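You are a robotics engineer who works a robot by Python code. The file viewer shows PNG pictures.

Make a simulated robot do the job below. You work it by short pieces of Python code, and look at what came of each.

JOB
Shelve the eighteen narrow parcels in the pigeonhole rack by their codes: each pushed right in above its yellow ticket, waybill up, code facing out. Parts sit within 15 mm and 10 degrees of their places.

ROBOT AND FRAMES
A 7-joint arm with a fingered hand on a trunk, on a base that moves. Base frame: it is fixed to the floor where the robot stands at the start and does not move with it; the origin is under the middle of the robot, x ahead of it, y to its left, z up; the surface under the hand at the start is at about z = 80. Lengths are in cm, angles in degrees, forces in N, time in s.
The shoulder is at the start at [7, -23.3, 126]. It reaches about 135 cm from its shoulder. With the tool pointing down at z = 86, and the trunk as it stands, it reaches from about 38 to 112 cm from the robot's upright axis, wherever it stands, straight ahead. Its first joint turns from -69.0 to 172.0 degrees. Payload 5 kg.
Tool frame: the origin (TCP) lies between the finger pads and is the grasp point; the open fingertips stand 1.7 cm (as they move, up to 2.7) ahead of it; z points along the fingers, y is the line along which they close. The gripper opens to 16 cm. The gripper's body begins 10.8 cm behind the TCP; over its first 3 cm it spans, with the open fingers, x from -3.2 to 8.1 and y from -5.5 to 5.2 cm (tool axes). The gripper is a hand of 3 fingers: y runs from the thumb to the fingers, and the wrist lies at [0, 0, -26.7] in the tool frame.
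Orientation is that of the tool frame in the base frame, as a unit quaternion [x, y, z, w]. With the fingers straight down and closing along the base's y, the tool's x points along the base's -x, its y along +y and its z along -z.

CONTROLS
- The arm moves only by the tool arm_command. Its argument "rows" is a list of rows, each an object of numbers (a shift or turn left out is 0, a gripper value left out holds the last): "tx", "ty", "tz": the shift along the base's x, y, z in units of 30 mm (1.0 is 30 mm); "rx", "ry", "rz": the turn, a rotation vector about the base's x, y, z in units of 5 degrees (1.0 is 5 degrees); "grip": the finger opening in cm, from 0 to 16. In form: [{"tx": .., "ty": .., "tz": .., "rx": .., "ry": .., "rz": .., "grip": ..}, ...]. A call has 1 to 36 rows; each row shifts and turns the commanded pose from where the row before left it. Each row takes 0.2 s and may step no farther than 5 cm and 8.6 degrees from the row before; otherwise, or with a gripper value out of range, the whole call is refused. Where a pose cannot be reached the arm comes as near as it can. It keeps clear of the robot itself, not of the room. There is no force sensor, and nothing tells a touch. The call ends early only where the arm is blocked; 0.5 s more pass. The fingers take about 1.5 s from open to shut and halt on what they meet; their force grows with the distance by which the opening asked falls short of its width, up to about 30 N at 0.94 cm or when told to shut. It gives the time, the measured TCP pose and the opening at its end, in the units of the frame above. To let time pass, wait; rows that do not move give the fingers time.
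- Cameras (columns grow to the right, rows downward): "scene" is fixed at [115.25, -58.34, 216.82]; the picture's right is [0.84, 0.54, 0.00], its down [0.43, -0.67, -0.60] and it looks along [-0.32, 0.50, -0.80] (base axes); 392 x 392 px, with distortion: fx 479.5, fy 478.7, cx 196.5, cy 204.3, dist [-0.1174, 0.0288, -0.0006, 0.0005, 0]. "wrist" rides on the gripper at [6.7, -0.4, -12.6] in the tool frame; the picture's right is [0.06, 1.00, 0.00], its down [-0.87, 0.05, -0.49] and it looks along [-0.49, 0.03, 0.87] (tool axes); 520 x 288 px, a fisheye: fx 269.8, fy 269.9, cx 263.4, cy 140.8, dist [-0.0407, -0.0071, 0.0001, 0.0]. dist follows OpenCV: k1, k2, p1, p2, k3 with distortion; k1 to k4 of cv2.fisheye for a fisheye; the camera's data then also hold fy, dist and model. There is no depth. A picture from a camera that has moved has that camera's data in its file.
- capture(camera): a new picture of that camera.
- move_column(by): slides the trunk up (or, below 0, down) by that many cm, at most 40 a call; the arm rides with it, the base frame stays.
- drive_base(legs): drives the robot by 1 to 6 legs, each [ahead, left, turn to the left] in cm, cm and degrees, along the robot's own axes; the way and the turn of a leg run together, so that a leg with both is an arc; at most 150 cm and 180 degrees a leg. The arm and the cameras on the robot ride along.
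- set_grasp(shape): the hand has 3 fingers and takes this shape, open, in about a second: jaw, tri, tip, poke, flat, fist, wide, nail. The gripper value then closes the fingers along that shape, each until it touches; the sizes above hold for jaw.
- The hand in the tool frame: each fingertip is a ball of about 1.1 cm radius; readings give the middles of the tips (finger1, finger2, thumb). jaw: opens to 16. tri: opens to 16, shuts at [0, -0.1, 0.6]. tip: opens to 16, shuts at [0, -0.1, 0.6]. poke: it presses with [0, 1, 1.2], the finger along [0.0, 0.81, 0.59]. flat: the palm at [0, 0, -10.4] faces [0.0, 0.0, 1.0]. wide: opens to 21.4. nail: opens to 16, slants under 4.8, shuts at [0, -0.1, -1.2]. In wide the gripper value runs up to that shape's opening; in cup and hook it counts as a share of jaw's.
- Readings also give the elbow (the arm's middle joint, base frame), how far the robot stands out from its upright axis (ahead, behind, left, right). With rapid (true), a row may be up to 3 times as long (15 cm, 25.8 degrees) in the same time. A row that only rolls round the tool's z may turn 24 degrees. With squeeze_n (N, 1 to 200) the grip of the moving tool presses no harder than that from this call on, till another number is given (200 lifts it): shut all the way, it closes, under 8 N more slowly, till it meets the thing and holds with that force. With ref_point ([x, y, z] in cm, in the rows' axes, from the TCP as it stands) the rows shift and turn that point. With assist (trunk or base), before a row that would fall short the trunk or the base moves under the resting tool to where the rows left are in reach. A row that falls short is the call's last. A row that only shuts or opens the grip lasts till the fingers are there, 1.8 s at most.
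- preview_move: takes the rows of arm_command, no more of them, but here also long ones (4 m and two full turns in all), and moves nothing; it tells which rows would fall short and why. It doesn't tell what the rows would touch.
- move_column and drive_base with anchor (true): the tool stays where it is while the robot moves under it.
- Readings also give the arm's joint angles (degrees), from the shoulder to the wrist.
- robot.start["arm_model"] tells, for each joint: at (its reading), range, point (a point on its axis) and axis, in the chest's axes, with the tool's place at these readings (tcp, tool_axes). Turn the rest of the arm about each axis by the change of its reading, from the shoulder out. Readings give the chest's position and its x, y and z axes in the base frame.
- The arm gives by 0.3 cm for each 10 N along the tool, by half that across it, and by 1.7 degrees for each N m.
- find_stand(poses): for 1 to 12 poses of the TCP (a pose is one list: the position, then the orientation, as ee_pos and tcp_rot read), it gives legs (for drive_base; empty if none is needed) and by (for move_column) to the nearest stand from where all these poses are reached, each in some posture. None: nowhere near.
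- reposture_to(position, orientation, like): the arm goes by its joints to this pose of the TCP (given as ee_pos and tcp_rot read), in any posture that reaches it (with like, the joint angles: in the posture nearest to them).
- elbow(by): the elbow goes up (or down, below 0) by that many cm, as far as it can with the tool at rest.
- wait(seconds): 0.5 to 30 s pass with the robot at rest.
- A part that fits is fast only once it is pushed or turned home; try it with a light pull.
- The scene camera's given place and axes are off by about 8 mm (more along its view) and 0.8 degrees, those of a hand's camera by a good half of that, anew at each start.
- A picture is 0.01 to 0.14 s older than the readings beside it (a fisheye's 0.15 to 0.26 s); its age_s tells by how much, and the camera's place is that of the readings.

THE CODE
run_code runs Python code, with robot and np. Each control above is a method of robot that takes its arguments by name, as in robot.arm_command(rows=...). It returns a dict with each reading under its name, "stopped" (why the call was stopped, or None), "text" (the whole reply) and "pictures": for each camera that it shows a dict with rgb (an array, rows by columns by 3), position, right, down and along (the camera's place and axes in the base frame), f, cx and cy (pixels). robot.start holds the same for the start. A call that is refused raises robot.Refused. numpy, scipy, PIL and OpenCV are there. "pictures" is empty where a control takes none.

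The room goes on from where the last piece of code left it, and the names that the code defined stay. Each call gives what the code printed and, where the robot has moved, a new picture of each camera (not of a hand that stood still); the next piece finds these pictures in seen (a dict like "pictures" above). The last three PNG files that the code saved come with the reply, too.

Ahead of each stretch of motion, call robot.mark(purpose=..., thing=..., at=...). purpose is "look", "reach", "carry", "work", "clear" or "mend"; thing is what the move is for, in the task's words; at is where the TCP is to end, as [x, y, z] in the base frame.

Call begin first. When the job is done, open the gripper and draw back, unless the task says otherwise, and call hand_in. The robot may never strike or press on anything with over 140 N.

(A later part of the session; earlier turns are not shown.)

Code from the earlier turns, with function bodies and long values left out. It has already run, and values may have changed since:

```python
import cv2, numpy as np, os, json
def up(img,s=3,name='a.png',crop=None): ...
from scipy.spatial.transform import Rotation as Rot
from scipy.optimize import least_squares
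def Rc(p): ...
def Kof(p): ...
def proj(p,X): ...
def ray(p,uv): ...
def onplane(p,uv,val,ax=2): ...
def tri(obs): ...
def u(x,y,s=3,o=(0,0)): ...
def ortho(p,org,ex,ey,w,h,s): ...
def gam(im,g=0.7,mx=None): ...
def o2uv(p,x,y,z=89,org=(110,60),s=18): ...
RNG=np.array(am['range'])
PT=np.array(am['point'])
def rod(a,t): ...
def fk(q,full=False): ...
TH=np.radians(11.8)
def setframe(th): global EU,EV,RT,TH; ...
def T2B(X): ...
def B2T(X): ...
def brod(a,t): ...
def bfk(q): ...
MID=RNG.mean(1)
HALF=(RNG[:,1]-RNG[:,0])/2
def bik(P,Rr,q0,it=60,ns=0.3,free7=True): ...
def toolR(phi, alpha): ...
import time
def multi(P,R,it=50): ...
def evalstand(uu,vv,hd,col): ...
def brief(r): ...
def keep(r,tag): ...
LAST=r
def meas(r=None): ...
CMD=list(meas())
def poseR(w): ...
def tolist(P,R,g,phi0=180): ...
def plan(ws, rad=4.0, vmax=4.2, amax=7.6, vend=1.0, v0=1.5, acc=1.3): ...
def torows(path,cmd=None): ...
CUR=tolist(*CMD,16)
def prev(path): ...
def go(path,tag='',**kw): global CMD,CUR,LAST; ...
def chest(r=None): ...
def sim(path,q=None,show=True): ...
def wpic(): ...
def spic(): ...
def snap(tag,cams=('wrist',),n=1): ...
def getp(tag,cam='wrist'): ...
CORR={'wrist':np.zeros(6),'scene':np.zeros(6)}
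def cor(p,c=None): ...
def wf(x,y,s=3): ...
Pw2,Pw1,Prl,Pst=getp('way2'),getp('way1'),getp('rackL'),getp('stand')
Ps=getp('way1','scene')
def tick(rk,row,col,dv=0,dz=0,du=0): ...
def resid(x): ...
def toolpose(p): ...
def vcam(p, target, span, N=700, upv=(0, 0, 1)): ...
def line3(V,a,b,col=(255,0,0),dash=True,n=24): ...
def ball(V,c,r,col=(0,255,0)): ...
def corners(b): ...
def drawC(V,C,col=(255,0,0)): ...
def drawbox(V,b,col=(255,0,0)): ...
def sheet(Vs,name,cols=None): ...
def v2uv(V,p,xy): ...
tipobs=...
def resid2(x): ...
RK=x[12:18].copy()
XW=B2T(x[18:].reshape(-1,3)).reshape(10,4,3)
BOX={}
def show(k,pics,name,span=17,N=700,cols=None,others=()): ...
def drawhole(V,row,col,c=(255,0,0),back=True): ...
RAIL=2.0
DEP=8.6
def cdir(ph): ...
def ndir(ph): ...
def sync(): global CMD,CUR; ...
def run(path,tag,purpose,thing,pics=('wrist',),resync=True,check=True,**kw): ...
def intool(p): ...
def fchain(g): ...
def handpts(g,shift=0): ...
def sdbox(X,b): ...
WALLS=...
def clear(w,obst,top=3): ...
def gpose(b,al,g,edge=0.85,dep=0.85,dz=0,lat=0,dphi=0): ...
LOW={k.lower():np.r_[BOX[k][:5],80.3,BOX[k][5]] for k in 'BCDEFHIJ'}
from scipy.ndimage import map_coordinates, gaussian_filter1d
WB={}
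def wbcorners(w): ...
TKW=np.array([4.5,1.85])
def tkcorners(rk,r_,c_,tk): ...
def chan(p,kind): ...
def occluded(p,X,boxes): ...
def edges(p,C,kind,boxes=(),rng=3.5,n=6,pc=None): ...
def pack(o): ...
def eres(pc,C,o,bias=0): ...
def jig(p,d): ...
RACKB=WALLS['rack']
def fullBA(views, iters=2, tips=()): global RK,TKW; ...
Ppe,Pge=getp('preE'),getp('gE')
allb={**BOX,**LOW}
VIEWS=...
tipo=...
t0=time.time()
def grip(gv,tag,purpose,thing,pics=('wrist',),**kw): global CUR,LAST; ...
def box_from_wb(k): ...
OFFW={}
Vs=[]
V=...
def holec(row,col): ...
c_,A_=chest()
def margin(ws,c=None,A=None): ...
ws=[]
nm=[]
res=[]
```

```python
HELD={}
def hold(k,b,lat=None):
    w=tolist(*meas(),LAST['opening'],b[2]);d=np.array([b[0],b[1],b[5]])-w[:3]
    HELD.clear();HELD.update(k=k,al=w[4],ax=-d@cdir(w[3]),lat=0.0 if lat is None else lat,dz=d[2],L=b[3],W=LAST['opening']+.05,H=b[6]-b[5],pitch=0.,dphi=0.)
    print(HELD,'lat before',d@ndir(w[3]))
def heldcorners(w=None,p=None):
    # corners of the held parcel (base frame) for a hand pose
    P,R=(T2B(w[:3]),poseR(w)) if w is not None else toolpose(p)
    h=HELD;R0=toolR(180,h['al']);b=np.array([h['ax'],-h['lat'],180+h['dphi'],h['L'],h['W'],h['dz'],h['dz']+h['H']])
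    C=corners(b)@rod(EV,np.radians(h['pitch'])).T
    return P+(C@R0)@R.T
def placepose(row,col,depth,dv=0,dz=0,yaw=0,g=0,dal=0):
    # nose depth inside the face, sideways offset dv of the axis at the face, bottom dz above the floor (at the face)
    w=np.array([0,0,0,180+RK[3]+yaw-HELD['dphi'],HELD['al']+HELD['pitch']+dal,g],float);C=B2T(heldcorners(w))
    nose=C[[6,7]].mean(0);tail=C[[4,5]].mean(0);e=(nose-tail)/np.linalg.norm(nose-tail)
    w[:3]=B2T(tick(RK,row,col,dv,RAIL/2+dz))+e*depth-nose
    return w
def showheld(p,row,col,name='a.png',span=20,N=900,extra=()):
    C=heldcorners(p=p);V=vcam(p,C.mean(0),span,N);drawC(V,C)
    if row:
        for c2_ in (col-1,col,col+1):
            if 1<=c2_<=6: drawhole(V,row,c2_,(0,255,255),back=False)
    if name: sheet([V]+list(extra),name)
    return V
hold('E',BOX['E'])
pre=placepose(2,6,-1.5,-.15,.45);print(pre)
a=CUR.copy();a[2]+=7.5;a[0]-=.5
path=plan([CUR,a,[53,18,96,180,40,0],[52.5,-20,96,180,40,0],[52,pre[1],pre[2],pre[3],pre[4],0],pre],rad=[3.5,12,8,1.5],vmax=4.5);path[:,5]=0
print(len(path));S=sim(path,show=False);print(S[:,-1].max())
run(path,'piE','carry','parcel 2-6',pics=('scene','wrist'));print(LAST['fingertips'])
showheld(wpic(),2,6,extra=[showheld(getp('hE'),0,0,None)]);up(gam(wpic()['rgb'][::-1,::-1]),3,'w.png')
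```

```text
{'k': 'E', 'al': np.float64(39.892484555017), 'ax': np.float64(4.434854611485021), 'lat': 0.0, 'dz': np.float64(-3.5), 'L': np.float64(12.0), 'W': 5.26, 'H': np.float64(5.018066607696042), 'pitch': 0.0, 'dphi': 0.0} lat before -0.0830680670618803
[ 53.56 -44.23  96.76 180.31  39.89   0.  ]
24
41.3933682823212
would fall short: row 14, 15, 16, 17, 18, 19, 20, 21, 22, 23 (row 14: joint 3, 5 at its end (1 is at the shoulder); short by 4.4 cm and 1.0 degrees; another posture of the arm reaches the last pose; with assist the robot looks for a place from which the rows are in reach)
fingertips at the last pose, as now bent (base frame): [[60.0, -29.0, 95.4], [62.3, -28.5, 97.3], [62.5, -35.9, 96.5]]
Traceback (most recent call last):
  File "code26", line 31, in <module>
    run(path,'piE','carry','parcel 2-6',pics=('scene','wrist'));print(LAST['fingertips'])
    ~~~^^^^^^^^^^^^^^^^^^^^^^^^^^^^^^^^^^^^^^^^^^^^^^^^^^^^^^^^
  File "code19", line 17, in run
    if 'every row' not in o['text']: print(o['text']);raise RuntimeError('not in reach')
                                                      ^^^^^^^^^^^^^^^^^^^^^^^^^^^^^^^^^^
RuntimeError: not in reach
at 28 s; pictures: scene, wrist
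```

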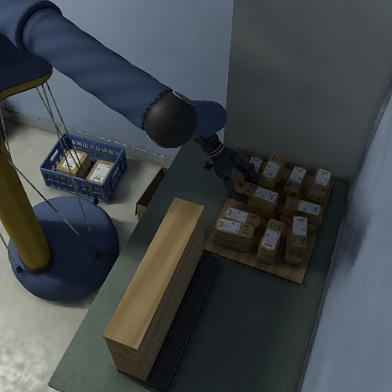

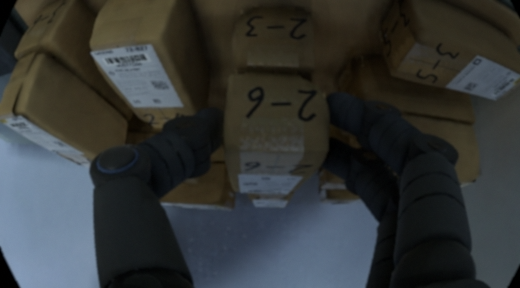

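```python
def manifold(w,c=None,A=None,n=160,seed=0):
    c=c_ if c is None else c;A=A_ if A is None else A
    rs=np.random.RandomState(seed);q0=MID+HALF*rs.uniform(-1,1,(n,7))
    q,err,ps=bik(np.tile((T2B(w[:3])-c)@A,(n,1)),np.tile(A.T@poseR(w),(n,1,1)),q0,60,0.0)
    ok=(err<.1)&(np.abs(q[:,6])<172);q=q[ok];ps=ps[ok]
    sh=PT[1];ax=ps[:,5]-sh;ax/=np.linalg.norm(ax,axis=1)[:,None];e=ps[:,3]-sh;e-=ax*(e*ax).sum(1)[:,None]
    rgt=np.cross(ax,[0,0,1]);rgt/=np.linalg.norm(rgt,axis=1)[:,None];upv=np.cross(rgt,ax)
    sw=np.degrees(np.arctan2((e*upv).sum(1),(e*rgt).sum(1)));i=np.argsort(sw);return sw[i],q[i],B2T(c+ps[i,3]@A.T)
for vv in (18,8,0,-8,-15,-25,-44):
    sw,q,el=manifold([53,vv,96.5,180,40,0]);print('v',vv);last=-999
    for a,b,e in zip(sw,q,el):
        if a-last>14: print('   ',round(a),np.round(b),np.round(e));last=a
```

```text
v 18
    -111 [ -18.  -23.   15.  140.   65.  -57. -141.] [ -9.  10. 103.]
    -97 [ -20.  -11.    5.  140.   79.  -57. -140.] [ -3.   1. 101.]
    -59 [-24.  18.  14. 139. -84. -97.  40.] [ 17. -20. 104.]
    -44 [-26.  30.   5. 140. -67. -97.  39.] [ 25. -27. 109.]
    -29 [-27.  44.  -5. 140. -48. -96.  38.] [ 35. -31. 116.]
    -12 [-21.  59. -22. 140. -26. -96.  35.] [ 46. -32. 124.]
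    2 [ -3.  70. -50. 140.  -6. -95.  33.] [ 55. -28. 132.]
    18 [  44.   73. -106.  140.   15.  -95.   30.] [ 63. -20. 139.]
    32 [  73.   65. -145.  140.   34.  -96.   28.] [ 68. -10. 144.]
v 8
    -92 [ -27.  -23.   30.  142.   27.  -65. -108.] [-14.   3. 106.]
    -75 [ -33.   -9.   17.  142.   45.  -65. -107.] [ -9. -10. 106.]
    -59 [ -36.    5.    6.  142.   62.  -65. -107.] [ -1. -21. 107.]
    -44 [ -37.   18.   -4.  142.   79.  -65. -106.] [  9. -28. 109.]
    -6 [-36.  48.   5. 142. -84. -89.  74.] [ 34. -36. 121.]
    10 [-36.  61.  -5. 142. -67. -89.  74.] [ 44. -37. 129.]
    24 [-28.  74. -22. 142. -50. -88.  73.] [ 52. -34. 137.]
    38 [ 25.  83. -84. 142. -32. -88.  72.] [ 60. -27. 144.]
    130 [ 80.   8. 147. 142.  79. -89.  67.] [ 58.  40. 141.]
v 0
    -179 [ 63. -11. 128. 142.  58. -90. 119.] [ 41.  47. 127.]
    -163 [ 50. -18. 113. 142.  77. -90. 118.] [ 31.  45. 118.]
    -66 [-35. -17.  46. 142. -22. -63. -59.] [-14.  -8. 108.]
    -52 [-44.  -6.  35. 142.  -6. -63. -58.] [-12. -19. 111.]
    -33 [-52.   9.  22. 142.  14. -63. -57.] [ -4. -33. 117.]
    -19 [-56.  22.  13. 142.  30. -64. -56.] [  4. -40. 122.]
    2 [-59.  40.  -0. 142.  53. -64. -55.] [ 20. -45. 128.]
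    19 [-56.  56. -14. 142.  71. -64. -54.] [ 34. -44. 133.]
    65 [  38.   81. -101.  142.  -84.  -90.  127.] [ 61. -25. 143.]
    155 [ 79.   6. 147. 142.  27. -89. 121.] [ 57.  41. 140.]
    173 [ 68.  -7. 134. 142.  49. -90. 120.] [ 46.  46. 131.]
v -8
    -161 [ 56.  -7. 129. 140.  33. -96. 144.] [ 42.  42. 121.]
    -146 [ 44. -14. 116. 140.  53. -96. 142.] [ 32.  41. 113.]
    -120 [ 21. -19.  91. 139.  84. -98. 140.] [ 17.  30. 104.]
    -86 [ -5. -20.  94. 139. -84. -57. -40.] [ -0.  12. 100.]
    -68 [-22. -19.  76. 140. -65. -56. -39.] [ -9.   0. 103.]
    -52 [-36. -13.  61. 140. -48. -56. -37.] [-13. -12. 108.]
    -28 [-53.   1.  43. 140. -23. -55. -35.] [-11. -29. 118.]
    -14 [-61.  11.  34. 140.  -8. -55. -33.] [ -6. -38. 125.]
    72 [-66.  85. -30. 139.  81. -57. -24.] [ 54. -35. 148.]
    176 [ 71.   9. 147. 140.   1. -96. 148.] [ 57.  37. 133.]
v -15
    -174 [  65.   15.  147.  137.  -11. -101.  160.] [ 59.  30. 128.]
    -157 [  55.    2.  135.  137.   15. -101.  155.] [ 48.  35. 119.]
    -142 [  44.   -6.  123.  137.   36. -102.  152.] [ 38.  35. 112.]
    -128 [  32.  -11.  110.  136.   56. -103.  149.] [ 28.  32. 106.]
    -108 [  15.  -14.   93.  136.   81. -104.  146.] [ 17.  22. 100.]
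    -71 [-14. -15.  93. 136. -84. -51. -34.] [ -2.   2. 100.]
    -57 [-27. -14.  80. 136. -70. -49. -33.] [ -8.  -7. 104.]
    -34 [-46.  -7.  61. 137. -47. -47. -30.] [-13. -22. 114.]
    -17 [-58.   2.  49. 137. -30. -46. -27.] [-12. -33. 122.]
    88 [  43.   95. -147.  136.   75.  -50.  -10.] [ 55. -35. 154.]
v -25
    -166 [  57.   24.  147.  131.  -22. -107.  171.] [ 60.  20. 124.]
    -137 [  39.    5.  127.  131.   25. -107.  158.] [ 43.  25. 109.]
    -119 [  25.   -2.  113.  130.   53. -109.  151.] [ 31.  21. 102.]
    -98 [   7.   -6.   96.  129.   81. -113.  146.] [18. 12. 98.]
    -60 [-21.  -9.  97. 129. -84. -43. -34.] [ -2.  -7. 102.]
    -46 [-33.  -9.  85. 129. -70. -40. -32.] [ -8. -14. 107.]
    -25 [-50.  -4.  69. 130. -50. -37. -28.] [-13. -26. 117.]
    -9 [-62.   2.  58. 130. -35. -35. -24.] [-13. -35. 126.]
    97 [  39.  103. -147.  130.   66.  -39.    1.] [ 51. -38. 160.]
    111 [-32.  96. -87. 129.  80. -42.   3.] [ 59. -31. 155.]
v -44
    -137 [  30.   24.  136.  114.    9. -111.  167.] [ 49.   6. 109.]
    -119 [  17.   16.  123.  113.   46. -114.  151.] [ 37.   3. 102.]
    -53 [-29.   2. 105. 110. -84. -33. -42.] [  1. -19. 105.]
    -38 [-40.  -0.  94. 111. -71. -27. -38.] [ -6. -24. 111.]
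    -20 [-54.   1.  81. 112. -56. -20. -33.] [-11. -32. 120.]
    -5 [-66.   4.  69. 113. -41. -16. -28.] [-12. -38. 130.]
    52 [  77.  147. -144.  114.   12.  -11.   -4.] [ 10. -50. 161.]
    121 [  20.   98. -147.  111.   75.  -28.   21.] [ 54. -35. 158.]
at 28 s; pictures: none, as the robot has not moved
```

```python
def bik_free(P,Rr,q,it=40):
    for k in range(it):
        p,R,ps,axs=bfk(q)
        e=np.c_[(P-p),30*Rot.from_matrix(Rr@R.transpose(0,2,1)).as_rotvec()]
        nrm=np.linalg.norm(e,axis=1,keepdims=True);e=e*np.minimum(1,25/np.maximum(nrm,1e-9))
        J=np.concatenate([np.cross(axs,p[:,None]-ps),30*axs],2).transpose(0,2,1)
        q=q+np.degrees(np.einsum('nij,nj->ni',J.transpose(0,2,1)@np.linalg.inv(J@J.transpose(0,2,1)+2*np.eye(6)),e))
    q=(q-MID+180)%360-180+MID
    return q,nrm[:,0],ps
def manifold(w,c=None,A=None,n=700):
    c=c_ if c is None else c;A=A_ if A is None else A
    rs=np.random.RandomState(0);q0=np.c_[rs.uniform(-66,170,n),rs.uniform(20,147,n),rs.uniform(-147,30,n),rs.uniform(80,140,n),rs.uniform(-70,70,n),rs.uniform(-100,20,n),rs.uniform(-60,120,n)]
    q,err,ps=bik_free(np.tile((T2B(w[:3])-c)@A,(n,1)),np.tile(A.T@poseR(w),(n,1,1)),q0,25)
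    m=np.minimum(q-RNG[:,0],RNG[:,1]-q).min(1);ok=(err<.1)&(m>0);q=q[ok];ps=ps[ok]
    el=B2T(c+ps[:,3]@A.T);sh=B2T(c+A@PT[1]);az=np.degrees(np.arctan2(el[:,1]-sh[1],el[:,0]-sh[0]));i=np.argsort(az)
    return az[i],q[i],el[i]
for al in (20,30,40):
  for vv in (12,4,-7.6,-15,-30,-44):
    az,q,el=manifold([53,vv,96.5,180,al,0]);print('al',al,'v',vv,end=': ');last=-999
    for a,b,e in zip(az,q,el):
        if a-last>11 and -125<a<0: print(f'[{a:.0f}|{b[0]:.0f},{b[1]:.0f},{b[2]:.0f},{b[4]:.0f},{b[6]:.0f}]',end='');last=a
    print()
```

```text
al 20 v 12: [-124|-27,2,23,8,-67][-111|-29,8,18,18,-68][-92|-32,20,8,35,-69][-81|-33,30,1,48,-70][-69|-32,41,-8,63,-71][-57|-27,53,-21,79,-72][-34|17,77,-52,-84,108][-23|92,75,-140,-63,109]
al 20 v 4: [-119|-31,4,24,40,-97][-107|-34,12,18,51,-97][-86|-38,29,6,74,-98][-58|-44,62,17,-83,82][-46|-64,81,21,-59,82][-35|-31,97,-24,-41,83][-24|-51,110,-15,-25,84][-12|-59,122,-17,-10,85][-1|-65,133,-21,4,86]
al 20 v -7.6: [-110|-35,10,30,82,-137][-89|-54,33,46,-83,43][-78|106,131,-138,-56,45][-66|84,117,-133,-35,47][-55|54,109,-117,-19,49][-44|12,106,-86,-4,50][-32|-24,110,-60,9,52][-21|-47,117,-47,22,54][-9|-64,126,-42,37,55]
al 20 v -15: [-121|-30,2,47,79,-154][-100|-54,22,57,-82,26][-89|102,142,-132,-52,29][-78|84,129,-132,-31,32][-66|64,120,-127,-15,35][-55|40,113,-115,-1,38][-44|9,110,-95,12,40][-33|-23,111,-73,24,42][-22|-49,116,-58,37,45][-6|103,52,131,59,48]
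al 20 v -30: [-115|-4,-2,88,46,-170][-99|-2,-2,91,41,-168][-87|77,140,-130,-23,17][-76|61,130,-131,-7,22][-65|46,123,-128,6,26][-54|27,116,-120,19,30][-43|1,112,-106,31,34][-32|-32,111,-85,45,38][-20|111,65,116,61,42]
al 20 v -44: [-110|-56,14,81,-79,-13][-95|79,147,-128,-26,6][-83|65,137,-133,-8,14][-72|52,129,-135,6,21][-60|36,120,-134,21,27][-49|16,113,-127,34,33][-38|-18,107,-107,49,39][-27|104,72,113,68,46][-15|9,11,113,15,-169][-3|18,16,124,-12,-157]
al 30 v 12: [-125|-30,1,29,-36,-27][-112|-34,9,23,-24,-27][-98|-38,20,15,-8,-29][-87|-40,30,7,6,-30][-75|-41,41,-1,22,-31][-64|-39,53,-12,38,-32][-52|-30,64,-30,55,-33][-41|-6,73,-61,71,-34][-8|85,59,-143,-83,145]
al 30 v 4: [-110|-36,11,11,67,-109][-94|-38,23,3,82,-109][-68|-43,49,19,-84,70][-57|-52,66,12,-62,71][-46|-63,82,11,-43,71][-34|-52,96,-12,-25,72][-23|-63,109,-10,-10,73]
al 30 v -7.6: [-116|-40,6,57,-80,9][-104|-57,20,44,-55,11][-92|110,146,-143,-34,13][-67|82,117,-147,4,17][-55|61,107,-137,18,19][-44|19,101,-105,32,21][-33|-39,103,-57,45,22][-22|112,68,142,59,23][-11|96,58,146,74,25]
al 30 v -15: [-123|-38,2,69,-82,-2][-111|-60,14,53,-53,2][-95|99,147,-140,-24,7][-83|87,134,-143,-7,10][-70|72,122,-143,11,13][-59|54,113,-136,24,15][-48|25,106,-117,37,17][-37|-22,104,-81,50,20][-25|-63,110,-51,64,22][-12|90,58,141,84,24]
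al 30 v -30: [-123|-41,2,83,-81,-16][-103|-1,-3,91,67,167][-91|78,143,-138,-4,5][-79|66,132,-141,10,10][-68|53,123,-140,23,14][-57|37,115,-135,36,17][-46|11,107,-121,48,21][-35|-36,105,-86,63,25][-22|92,68,129,82,28]
al 30 v -44: [-118|-56,7,81,-66,-23][-94|75,146,-136,-4,2][-82|64,136,-142,12,10][-71|53,126,-145,25,16][-60|40,117,-144,39,22][-49|19,107,-137,52,27][-37|-39,100,-95,69,33][-25|5,10,110,49,163][-10|11,12,116,36,169]
al 40 v 12: [-124|-29,3,1,80,-125][-75|-32,33,11,-81,55][-64|-34,49,0,-61,54][-52|-31,64,-14,-41,53][-41|-11,77,-44,-21,51][-30|55,79,-119,-3,50]
al 40 v 4: [-121|-45,6,14,36,-81][-110|-47,14,8,46,-80][-96|-47,26,-0,60,-80][-84|-46,37,-9,73,-79][-49|-31,70,-16,-84,101][-38|6,81,-62,-65,101]
al 40 v -7.6: [-125|-55,3,40,-19,-35][-112|-63,15,31,-3,-33][-47|-64,84,-31,81,-25]
al 40 v -15: [-124|-59,3,48,-28,-27][-45|43,95,-147,75,-10]
al 40 v -30: [-124|-65,3,60,-35,-24][-95|82,146,-146,13,-9][-50|35,103,-147,66,6][-39|143,83,93,81,9]
al 40 v -44: [-125|-58,2,76,-50,-31][-95|76,146,-145,14,-3][-46|19,98,-147,75,21][-6|15,15,122,49,149]
at 28 s; pictures: none, as the robot has not moved
```

```python
def slotbox(row,col,L=12,W=5.2,H=5,dv=0,depth=None,yaw=0):
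    depth=DEP if depth is None else depth
    f=B2T(tick(RK,row,col,dv,RAIL/2));c=cdir(180+RK[3]+yaw);ce=f+c*(L/2-depth)
    return np.array([ce[0],ce[1],180+RK[3]+yaw,L,W,f[2],f[2]+H])
for al in (15,20,25,30,35,40,50):
    b=slotbox(1,3,depth=6.5);w=gpose(b,al,5.6)
    o={'L':slotbox(1,2),'R':slotbox(1,4),'UL':slotbox(2,2),'U':slotbox(2,3),'UR':slotbox(2,4),'face':WALLS['rack']}
    print(al,{k:clear(w,{k:v},1)[0][0] for k,v in o.items()},'Loff',[clear(w,{'L':slotbox(1,2,dv=d)},1)[0][0] for d in (.5,1)],'Roff',[clear(w,{'L':slotbox(1,4,dv=-d)},1)[0][0] for d in (.5,1)])
```

```text
15 {'L': -0.84, 'R': -0.95, 'UL': -1.77, 'U': 0.69, 'UR': -0.36, 'face': 0.66} Loff [-0.39, 0.03] Roff [-0.54, -0.13]
20 {'L': -0.85, 'R': -0.82, 'UL': -1.32, 'U': 1.13, 'UR': 0.08, 'face': 0.75} Loff [-0.42, 0.02] Roff [-0.52, -0.13]
25 {'L': -0.87, 'R': -0.72, 'UL': -0.96, 'U': 1.79, 'UR': 0.52, 'face': 0.85} Loff [-0.44, -0.01] Roff [-0.42, -0.06]
30 {'L': -0.88, 'R': -0.6, 'UL': -0.52, 'U': 1.85, 'UR': 0.98, 'face': 0.97} Loff [-0.47, -0.05] Roff [-0.28, 0.05]
35 {'L': -0.88, 'R': -0.52, 'UL': -0.05, 'U': 1.94, 'UR': 1.44, 'face': 1.11} Loff [-0.5, -0.1] Roff [-0.16, 0.19]
40 {'L': -0.93, 'R': -0.42, 'UL': 0.42, 'U': 2.08, 'UR': 1.91, 'face': 1.27} Loff [-0.54, -0.14] Roff [-0.06, 0.32]
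50 {'L': -0.86, 'R': -0.29, 'UL': 1.29, 'U': 2.38, 'UR': 2.79, 'face': 1.64} Loff [-0.46, -0.02] Roff [0.12, 0.52]
at 28 s; pictures: none, as the robot has not moved
```

```python
seeds=np.array([[60,70,-90,90,-30,0,0],[100,50,-120,70,-60,30,0],[60,120,-130,130,10,-40,20],[0,100,-90,120,40,-40,20],[-20,80,-40,130,-30,-60,60.]])
def multi(P,R,it=45):
    n=len(P);k=len(seeds)
    q,err,ps=bik(np.repeat(P,k,0),np.repeat(R,k,0),np.tile(seeds,(n,1)),it,ns=0.12)
    m=np.minimum(q-RNG[:,0],RNG[:,1]-q)[:,:6].min(1);m=np.where(err>.7,-err,m);m=np.where(q[:,2]>0,-50,m).reshape(n,k)
    i=m.argmax(1)+np.arange(n)*k
    return m.max(1),q[i],ps[i],err[i]
ws=[];nm=[]
for row in (1,2,3):
    for vv in (-7.6,-18,-30,-44):
        for uu in (53.5,):
            ws.append([uu,vv,holec(row,1)[2]+4,180,34,5]);nm.append(f'r{row},{vv}')
ws.append([53.5,-44,96.7,180,40,5]);nm.append('rE')
for k,al in (('C',33),('D',33),('F',33),('H',25),('I',25),('J',25),('G',33),('A',30)):
    for dz in (0,6): ws.append(gpose(BOX[k],al,6,dz=dz));nm.append(k+str(dz))
for k,ph,al in (('d',-94,33),('d',86,0),('f',180,33),('j',100,30),('j',-80,33),('i',87,30)):
    b=LOW[k].copy();b[2]=ph;ws.append(gpose(b,al,6));nm.append(k+str(ph))
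isr=np.array([n[0]=='r' for n in nm]);res=[];t0=time.time()
for uu in (-20,-15,-10,-5,0):
  for vv in (17,):
    for hd in (0,15,30,40,50,60,70):
      for zz in (145,155):
        m=margin(ws,T2B([uu,vv,zz]),rod([0,0,1],np.radians(hd)+TH))[0]
        res.append((m.min(),np.sort(m)[:6].mean(),uu,vv,hd,zz,m[isr].min(),m[~isr].min(),[(nm[i],round(m[i])) for i in np.argsort(m)[:6]]))
res.sort(key=lambda r:-r[0]-r[1])
for r_ in res[:12]: print(np.round(r_[:8],1),r_[8])
res.sort(key=lambda r:-r[6])
for r_ in res[:5]: print(np.round(r_[:8],1),r_[8])
print(time.time()-t0)
```

```text
[  0.    3.5 -10.   17.   50.  155.    0.7   0. ] [('d86', 0), ('r3,-7.6', 1), ('I6', 4), ('G0', 4), ('H6', 6), ('r3,-18', 7)]
[ -3.8   2.9  -5.   17.   40.  155.   -3.8   3.8] [('r3,-7.6', -4), ('r3,-18', 2), ('I6', 4), ('r2,-7.6', 4), ('i87', 5), ('I0', 6)]
[ -3.8   2.3  -5.   17.   50.  155.   -3.8   3.7] [('r3,-7.6', -4), ('rE', 0), ('r3,-18', 3), ('I6', 4), ('r2,-7.6', 5), ('r3,-44', 6)]
[ -3.8   1.8 -10.   17.   60.  155.   -3.8   6.6] [('rE', -4), ('r3,-44', 0), ('r3,-7.6', 2), ('r2,-44', 2), ('r3,-30', 5), ('I6', 7)]
[ -3.3  -0.3   0.   17.   15.  155.   -3.3  -1.7] [('r3,-7.6', -3), ('d86', -2), ('G6', -1), ('r3,-18', 0), ('G0', 1), ('I6', 3)]
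[ -4.3  -1.2 -15.   17.   60.  145.   -1.6  -4.3] [('G6', -4), ('G0', -4), ('r3,-7.6', -2), ('I6', 0), ('rE', 1), ('H0', 1)]
[ -7.2   1.2   0.   17.   30.  155.   -7.2   4.2] [('r3,-7.6', -7), ('r3,-18', -2), ('r2,-7.6', 2), ('I6', 4), ('j100', 4), ('I0', 5)]
[ -8.2   1.3   0.   17.   40.  155.   -8.2   4. ] [('r3,-7.6', -8), ('r3,-18', -1), ('r2,-7.6', 2), ('I6', 4), ('i87', 5), ('j100', 6)]
[ -7.4  -1.  -15.   17.   60.  155.    1.1  -7.4] [('d86', -7), ('G6', -2), ('j-80', -1), ('G0', 0), ('rE', 1), ('r3,-44', 4)]
[ -6.9  -2.1 -15.   17.   70.  155.   -6.9  -2.1] [('r3,-44', -7), ('rE', -4), ('r3,-30', -2), ('j-80', -2), ('r2,-44', 0), ('r2,-30', 3)]
[ -7.2  -1.9 -10.   17.   60.  145.   -7.2  -1.2] [('r3,-7.6', -7), ('rE', -3), ('I6', -1), ('r2,-44', 0), ('r2,-7.6', 0), ('r1,-44', 0)]
[ -7.3  -2.1   0.   17.   50.  155.   -7.3   3.3] [('r3,-7.6', -7), ('rE', -6), ('r2,-7.6', -1), ('r3,-44', 0), ('r3,-18', 0), ('r2,-44', 1)]
[-50.  -44.8 -20.   17.    0.  155.   23.8 -50. ] [('I0', -50), ('j100', -50), ('i87', -50), ('d86', -45), ('G0', -38), ('D0', -37)]
[-50.  -41.1 -15.   17.    0.  155.   18.2 -50. ] [('j100', -50), ('d86', -46), ('i87', -46), ('G6', -41), ('D0', -36), ('j-80', -27)]
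[-50.  -38.3 -20.   17.    0.  145.   17.6 -50. ] [('j100', -50), ('d86', -40), ('i87', -39), ('G0', -37), ('G6', -32), ('d-94', -32)]
[-50.  -38.5 -20.   17.   15.  155.   17.5 -50. ] [('j100', -50), ('d86', -46), ('D6', -37), ('G0', -33), ('J6', -33), ('j-80', -31)]
[-33.5 -25.6 -10.   17.    0.  155.   12.8 -33.5] [('d86', -33), ('G0', -27), ('J0', -26), ('G6', -24), ('d-94', -22), ('j-80', -20)]
4.023618698120117
at 28 s; pictures: none, as the robot has not moved
```

```python
stands=[(-7.7,15.5,48),(-7.7,15.5,35),(-7.7,15.5,25),(-3,17,25),(-3,17,15),(-10,17,40),(-12,17,48),(0,17,5)]
M=np.array([margin(ws,T2B([a+1,b+.5,154]),rod([0,0,1],np.radians(h)+TH))[0] for a,b,h in stands])
print(stands)
for i,n_ in enumerate(nm): print(f'{n_:10s}',np.round(M[:,i]))
```

```text
[(-7.7, 15.5, 48), (-7.7, 15.5, 35), (-7.7, 15.5, 25), (-3, 17, 25), (-3, 17, 15), (-10, 17, 40), (-12, 17, 48), (0, 17, 5)]
r1,-7.6    [12. 13. 14. 11. 13. 14. 15. 13.]
r1,-18     [17. 16. 16. 14. 15. 18. 20. 15.]
r1,-30     [26. 23. 22. 21. 21. 26. 29. 20.]
r1,-44     [19. 35. 33. 32. 31. 35. 25. 30.]
r2,-7.6    [4. 5. 6. 3. 5. 6. 8. 6.]
r2,-18     [ 9.  8.  9.  7.  8. 11. 13.  8.]
r2,-30     [18. 16. 15. 13. 14. 19. 22. 13.]
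r2,-44     [19. 28. 26. 25. 24. 32. 21. 23.]
r3,-7.6    [-4. -3.  0. -5. -2.  0.  1. -2.]
r3,-18     [2. 2. 3. 0. 1. 4. 7. 1.]
r3,-30     [12. 10.  9.  7.  8. 13. 16.  7.]
r3,-44     [14. 23. 21. 20. 19. 27. 19. 18.]
rE         [ 6. 28. 27. 26. 25. 27. 14. 23.]
C0         [54. 48. 45. 46. 43. 50. 54. 41.]
C6         [52. 45. 42. 43. 40. 46. 50. 39.]
D0         [51. 41. 26. 43. 30. 39. 41. 24.]
D6         [46. 41. 36. 40. 38. 42. 45. 31.]
F0         [43. 39. 38. 37. 38. 42. 45. 39.]
F6         [37. 33. 32. 30. 30. 36. 39. 29.]
H0         [11.  9.  8. 10.  9.  9.  9.  9.]
H6         [6. 7. 7. 8. 8. 6. 5. 8.]
I0         [ 6.  5.  2.  4.  9.  5.  6. 10.]
I6         [3. 3. 1. 3. 3. 3. 3. 4.]
J0         [37. 31. 25. 30. 29. 32. 32. 26.]
J6         [31. 27. 27. 27. 26. 27. 29. 26.]
G0         [12. -2.  7.  3.  5. -4. -1.  5.]
G6         [ 7.  4. -1.  9. -8.  0.  2. -7.]
A0         [52. 51. 47. 48. 44. 54. 57. 42.]
A6         [46. 47. 43. 44. 41. 50. 52. 39.]
d-94       [47. 34. 17. 38. 21. 32. 34. 17.]
d86        [ 18. -14. -24.  18.  -3. -12.  -6.  -3.]
f180       [47. 44. 46. 45. 46. 46. 49. 43.]
j100       [ 7. 15. 20. 18. 26. 16. 14. 19.]
j-80       [39. 26. 16. 32. 19. 22. 22. 16.]
i87        [ 6.  3. 19.  9. 17.  4.  6. 21.]
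at 28 s; pictures: none, as the robot has not moved
```

```python
a=CUR.copy();a[2]+=7.5;a[0]-=.5
path=plan([CUR,a,[52.5,17,95,195,27,0]],rad=3.5,vmax=4.5);path[:,5]=0
for w in path[::2]:
    C=B2T(heldcorners(w));print(np.round(w),C[:,2].min().round(1),C[:,0].max().round(1))
print(sim(path,show=False)[-1]);prev(path)
```

```text
[ 81.  21.  90. 177.  40.   0.] 86.9 91.7
[ 79.  21.  96. 178.  39.   0.] 92.4 89.7
[ 71.  20.  96. 183.  36.   0.] 91.7 81.7
[ 63.  18.  96. 188.  32.   0.] 90.6 73.7
[ 55.  17.  95. 193.  28.   0.] 89.6 66.3
[ 52.  17.  95. 195.  27.   0.] 89.3 63.3
[ 49.45  75.56 -94.71 139.57 -65.38 -66.25  89.44   0.  ]
11 rows: every row is in reach
fingertips at the last pose, as now bent (base frame): [[45.4, 30.1, 93.8], [47.8, 31.3, 95.2], [49.8, 24.2, 94.7]]
at 28 s; pictures: scene, wrist
```

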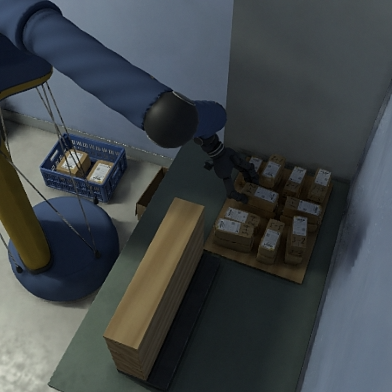

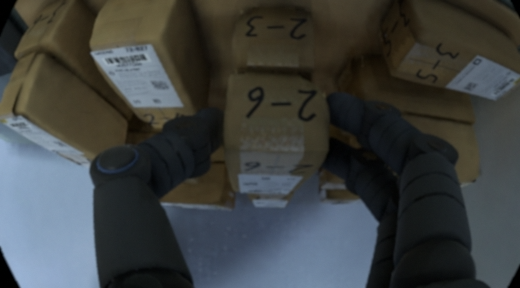

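```python
run(path,'liftE','carry','parcel 2-6');print(LAST['fingertips'])
showheld(wpic(),0,0,extra=[showheld(getp('hE'),0,0,None)])
def drive(legs,purpose,thing,at=None,**kw):
    global LAST,c_,A_
    robot.mark(purpose=purpose,thing=thing,at=[float(a) for a in (CMD[0] if at is None else at)])
    LAST=robot.drive_base(legs=legs,**kw);brief(LAST);sync();c_,A_=chest();print(CUR,B2T(c_))
if LAST['opening']>4.8:
    ax0=np.array([*LAST['robot x, y, heading'][:2],0]);at=ax0+rod([0,0,1],np.radians(-20))@(CMD[0]-ax0)
    drive([[0,0,-20]],'carry','parcel 2-6',at)
    snap('turnE',('scene','wrist'));up(gam(wpic()['rgb'][::-1,::-1]),3,'w.png')
```

```text
liftE t 30.9 meas [ 52.58  16.79  94.9  194.96  26.88   5.21] err [ 0.08 -0.21 -0.1  -0.04 -0.12  5.21] q [  73.   74. -123.  140.  -56.  -66.   89.] stopped None
[[1.52, 3.55, 0.6], [-1.47, 3.69, 0.59], [0.02, -3.71, 0.4]]
{'stopped': None, 't': 32.5, 'ee_pos': [49.15, 6.52, 94.94], 'tcp_rot': [-0.056, 0.971, 0.013, 0.232], 'opening': 5.21, 'joint angles': [72.7, 73.7, -122.5, 139.5, -56.4, -66.0, 89.0], 'elbow': [57.62, -28.25, 146.88], 'robot x, y, heading': [-10.84, 13.99, 40.8], 'trunk travel left (down, up)': [-93.4, 0.6]}
[ 49.44  -3.67  94.94 174.79  26.87   0.  ] [ -6.7   15.3  154.32]
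at 32 s; pictures: scene, wrist, a.png, w.png
```

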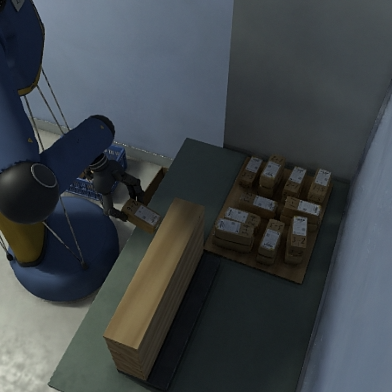

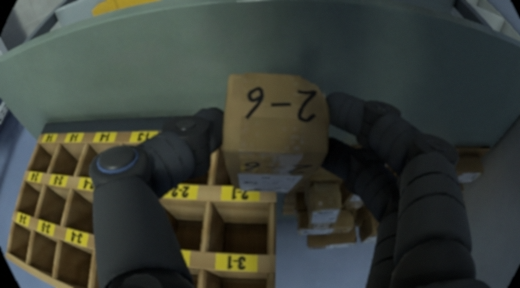

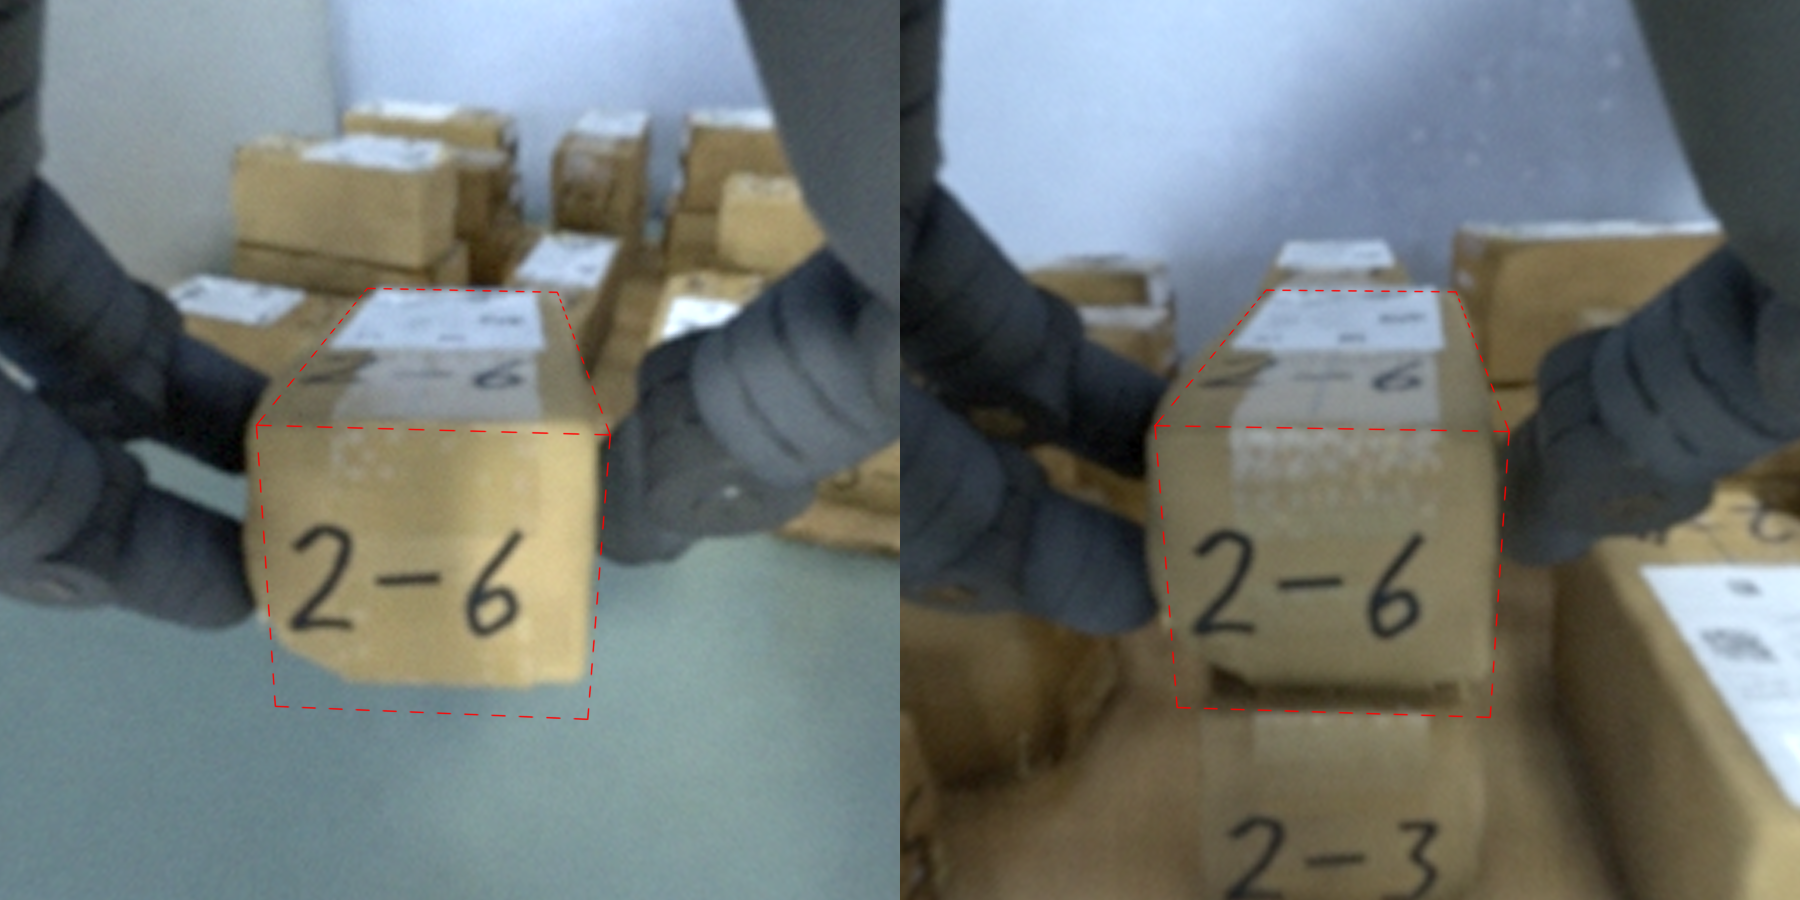

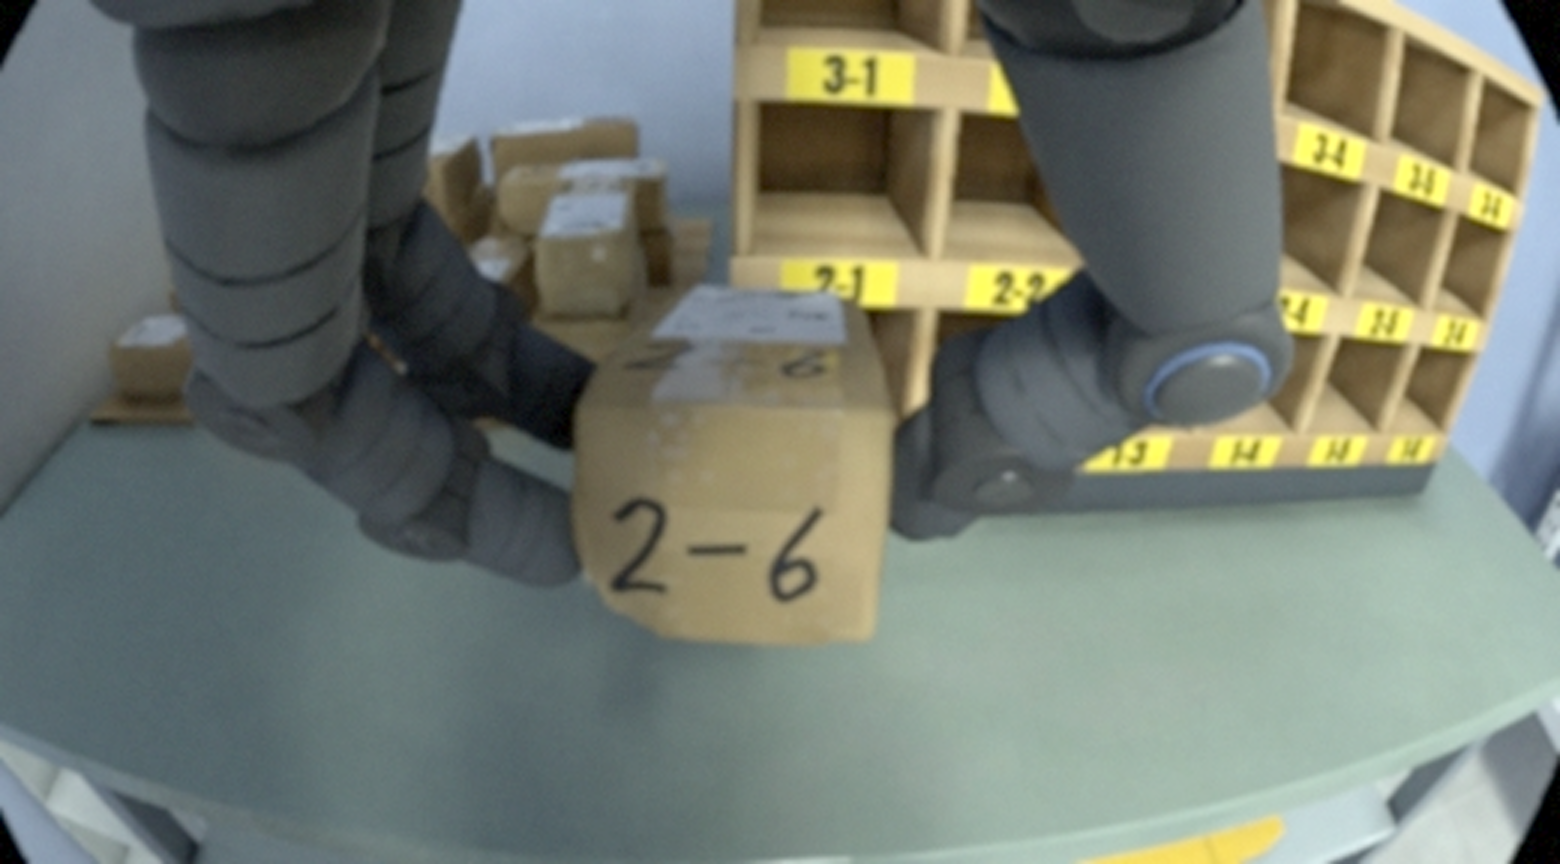

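```python
SHELVED={}
def heldbox(p):
    C=B2T(heldcorners(p=p));ce=C.mean(0);e=C[[0,1]].mean(0)-C[[2,3]].mean(0)
    return np.array([ce[0],ce[1],np.degrees(np.arctan2(e[1],e[0])),HELD['L']+.4,HELD['W']+.4,C[:,2].min(),C[:,2].max()])
def regrack(p,held=True,apply=True,sig=(.15,.15,.15,.15)):
    global RK
    rk=RK.copy();pc=cor(p);bx=list(SHELVED.values())+([heldbox(p)] if held else [])
    for it in range(3):
        O=[]
        for r_ in (1,2,3):
            for c2_ in range(1,7):
                o=edges(p,tkcorners(rk,r_,c2_,TKW),'tk',bx,n=3,rng=4 if it==0 else 2.5)
                if len(o)>=5:O.append(((r_,c2_),pack(o)))
        if len(O)<2: print('too few tickets',len(O));return
        f=lambda d: np.concatenate([eres(pc,tkcorners(np.r_[RK[:4]+d[:4],RK[4:]],*k,TKW),o,d[4])/.6 for k,o in O]+[d[:4]/sig,[(d[4]-.2)/.2]])
        s=least_squares(f,np.r_[rk[:4]-RK[:4],.2],loss='soft_l1');rk=np.r_[RK[:4]+s.x[:4],RK[4:]]
    sd=np.sqrt(np.diag(np.linalg.inv(s.jac.T@s.jac)))
    print('rack shift',s.x,'sd',sd[:4],'n',len(O),'med',np.median(np.abs(s.fun)).round(2),'->',rk[:4])
    if apply: RK=rk
regrack(wpic(),sig=(.4,.4,.3,.5))
pre=placepose(2,6,-1.5,-.15,.4);print(pre)
path=plan([CUR,[52,-25,96,180,33,0],[52.3,pre[1],pre[2],pre[3],pre[4],0],pre],rad=[8,1.5],vmax=4.5);path[:,5]=0
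run(path,'piE','carry','parcel 2-6',pics=('scene','wrist'))
regrack(wpic());showheld(wpic(),2,6,span=24)
```

```text
rack shift [0.13 0.12 0.08 0.18 0.3 ] sd [0.05 0.03 0.02 0.16] n 10 med 0.29 -> [ 65.52 -25.7   83.91   0.49]
[ 53.74 -44.15  96.79 180.49  39.89   0.  ]
piE t 35.9 meas [ 53.54 -44.03  96.85 180.04  39.96   5.23] err [-0.21  0.12  0.06 -0.45  0.07  5.23] q [  62.  118. -131.  119.   17.  -20.    3.] stopped None
rack shift [-0.11 -0.23 -0.08 -0.02  0.26] sd [0.03 0.02 0.02 0.09] n 11 med 0.27 -> [ 65.41 -25.93  83.83   0.47]
at 36 s; pictures: scene, wrist, a.png
```

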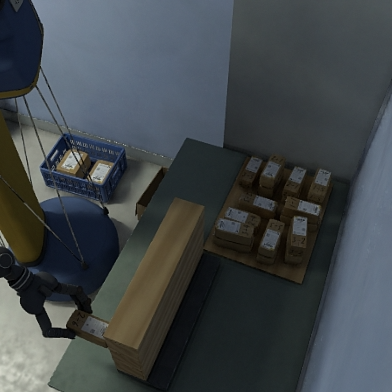

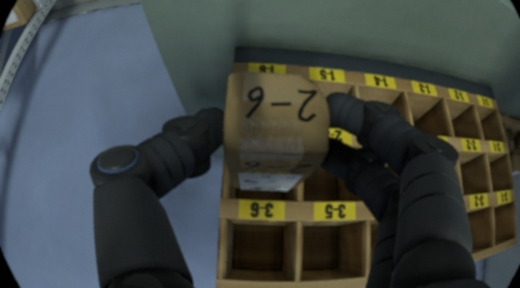

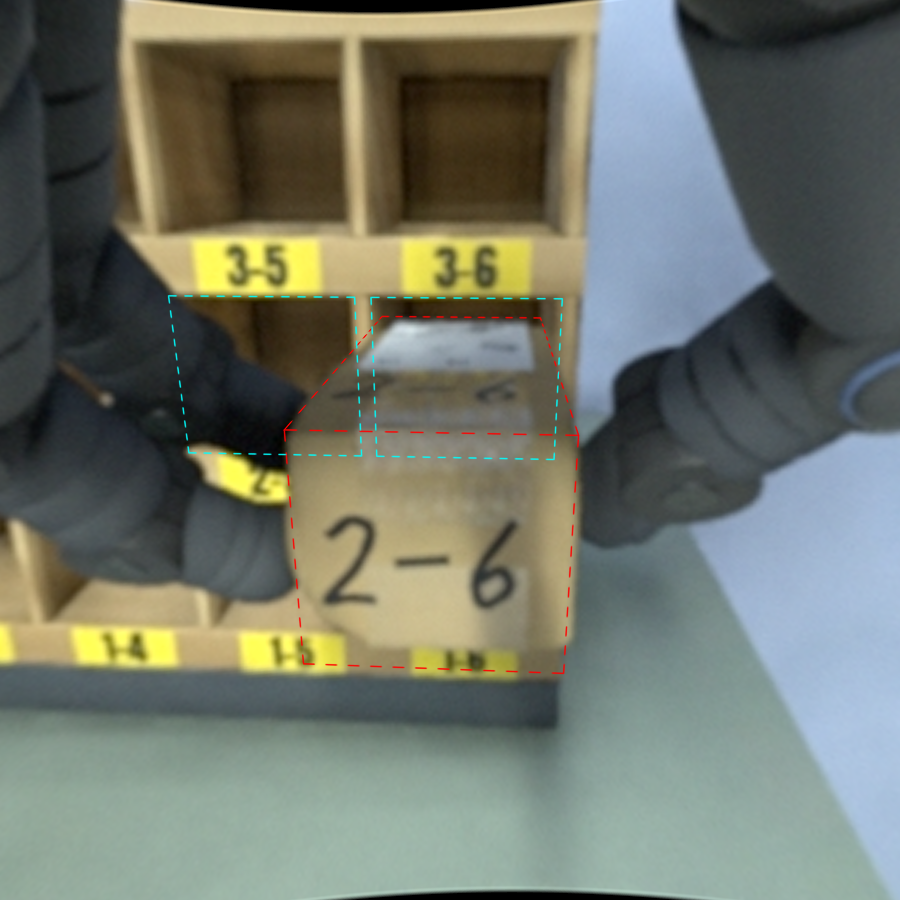

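```python
a=placepose(2,6,-.6,-.2,.4);b=placepose(2,6,6.2,-.3,.3);c=placepose(2,6,7.0,-.3,0.0)
print(clear(np.r_[c[:5],5.8],WALLS))
path=plan([CUR,a,b,c],rad=.6,vmax=1.6,vend=.4,v0=.7,acc=.5);path[:,5]=0
run(path,'inE','carry','parcel 2-6',pics=('wrist',),resync=False);print(LAST['fingertips'])
regrack(wpic(),apply=False);showheld(wpic(),2,6,span=24)
```

```text
[(0.76, 'rack', 'front'), (1.89, 'rack', 'thumb'), (3.06, 'rack', 'rear')]
inE t 38.4 meas [ 62.22 -44.47  96.41 180.55  40.01   5.14] err [ 0.09 -0.02  0.1   0.08  0.12  5.14] q [  63.  113. -124.  112.   10.  -19.    8.] stopped None
[[1.52, 3.55, 0.6], [-1.47, 3.69, 0.59], [-0.01, -3.65, 0.58]]
rack shift [-0.02  0.02  0.06 -0.04  0.21] sd [0.02 0.01 0.01 0.07] n 10 med 0.31 -> [ 65.39 -25.9   83.9    0.43]
at 38 s; pictures: scene, wrist, a.png
```

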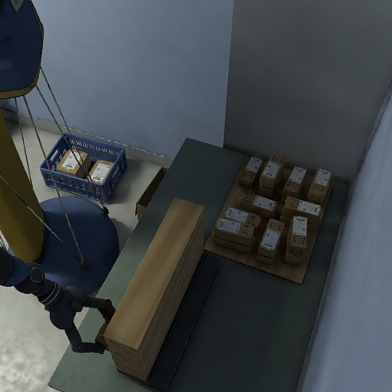

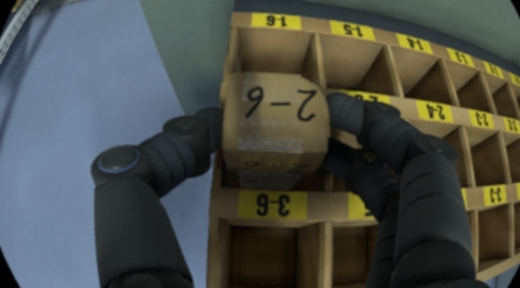

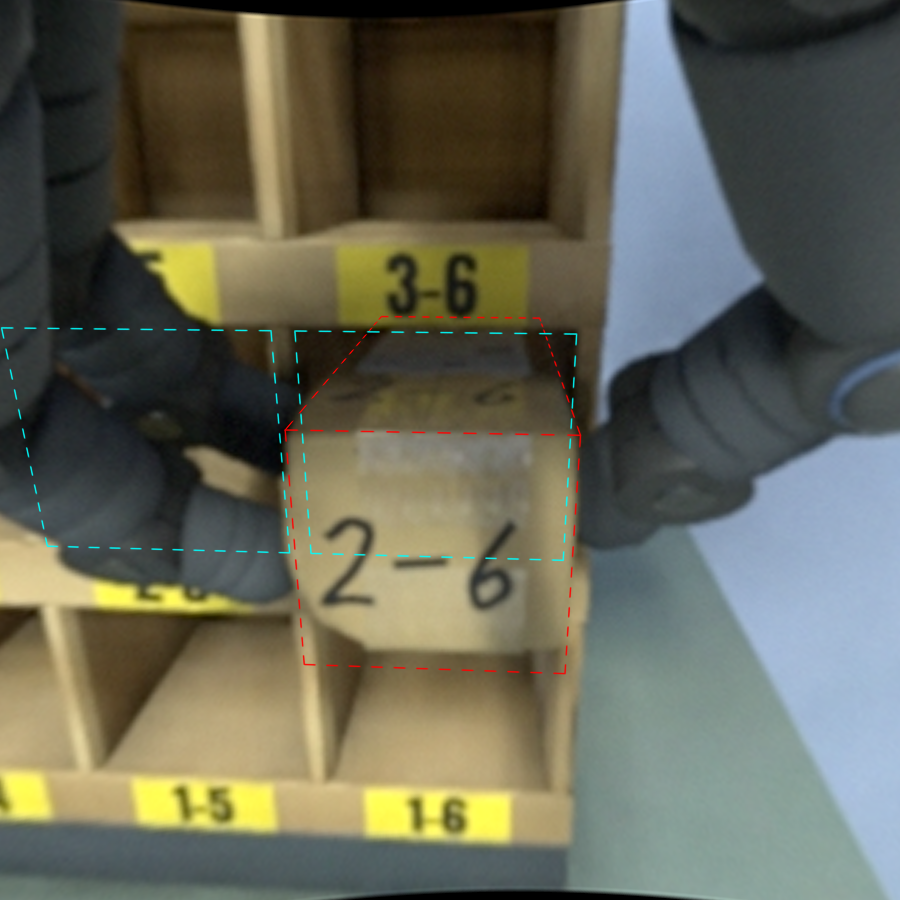

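```python
SB=heldbox(wpic());SB[3]-=.4;SB[4]-=.4;print(SB)
grip(5.8,'relE','clear','parcel 2-6')
V1=showheld(wpic(),2,6,None,span=16,N=800)
def pushpose(b,al,gap,dv=0,g=0,hz=None,phi=None):
    # front fingertip before the middle of the code end
    a=np.radians(al);phi=180+RK[3] if phi is None else phi;hz=(b[6]-b[5])*.5 if hz is None else hz
    e=np.array([b[0],b[1],b[5]+hz])+cdir(b[2])*b[3]/2
    tipc=e+cdir(phi)*(1.1+gap)-ndir(phi)*dv
    w=np.array([0,0,0,phi,al,g],float);w[:3]=tipc-(RT.T@poseR(w))@np.array([-1.5,1.1+g/2,.6]);return w
pp=pushpose(SB,40,.7,g=0);print(pp)
a=CUR.copy();a[:3]+=cdir(CUR[3])*4.6;a[5]=5.8
path=plan([CUR,a,pp],rad=.5,vmax=2,vend=.4,v0=.9,acc=.7)
for w in path: print(w,clear(w,{'p':SB},1))
sheet([V1],'a.png')
```

```text
[  66.66  -44.43 -179.45   12.      5.26   92.91   97.95]
relE t 39.2 open 5.63 tips [[1.44, 3.92, 0.52], [-1.5, 3.85, 0.65], [-0.02, -4.07, 0.48]] pose [ 62.2  -44.48  96.46 180.59  40.02   5.63] None
[ 57.33 -45.62  94.92 180.47  40.     0.  ]
[ 61.41 -44.46  96.31 180.47  39.89   5.8 ] [(0.25, 'p', 'thumb')]
[ 60.13 -44.47  96.31 180.47  39.89   5.8 ] [(0.26, 'p', 'thumb')]
[ 58.54 -44.49  96.31 180.47  39.89   5.8 ] [(0.41, 'p', 'front')]
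[ 57.46 -44.87  95.85 180.47  39.93   3.88] [(0.57, 'p', 'front')]
[ 57.37 -45.42  95.17 180.47  39.98   1.03] [(0.67, 'p', 'front')]
[ 57.33 -45.62  94.92 180.47  40.     0.  ] [(0.71, 'p', 'front')]
at 39 s; pictures: scene, wrist, a.png
```

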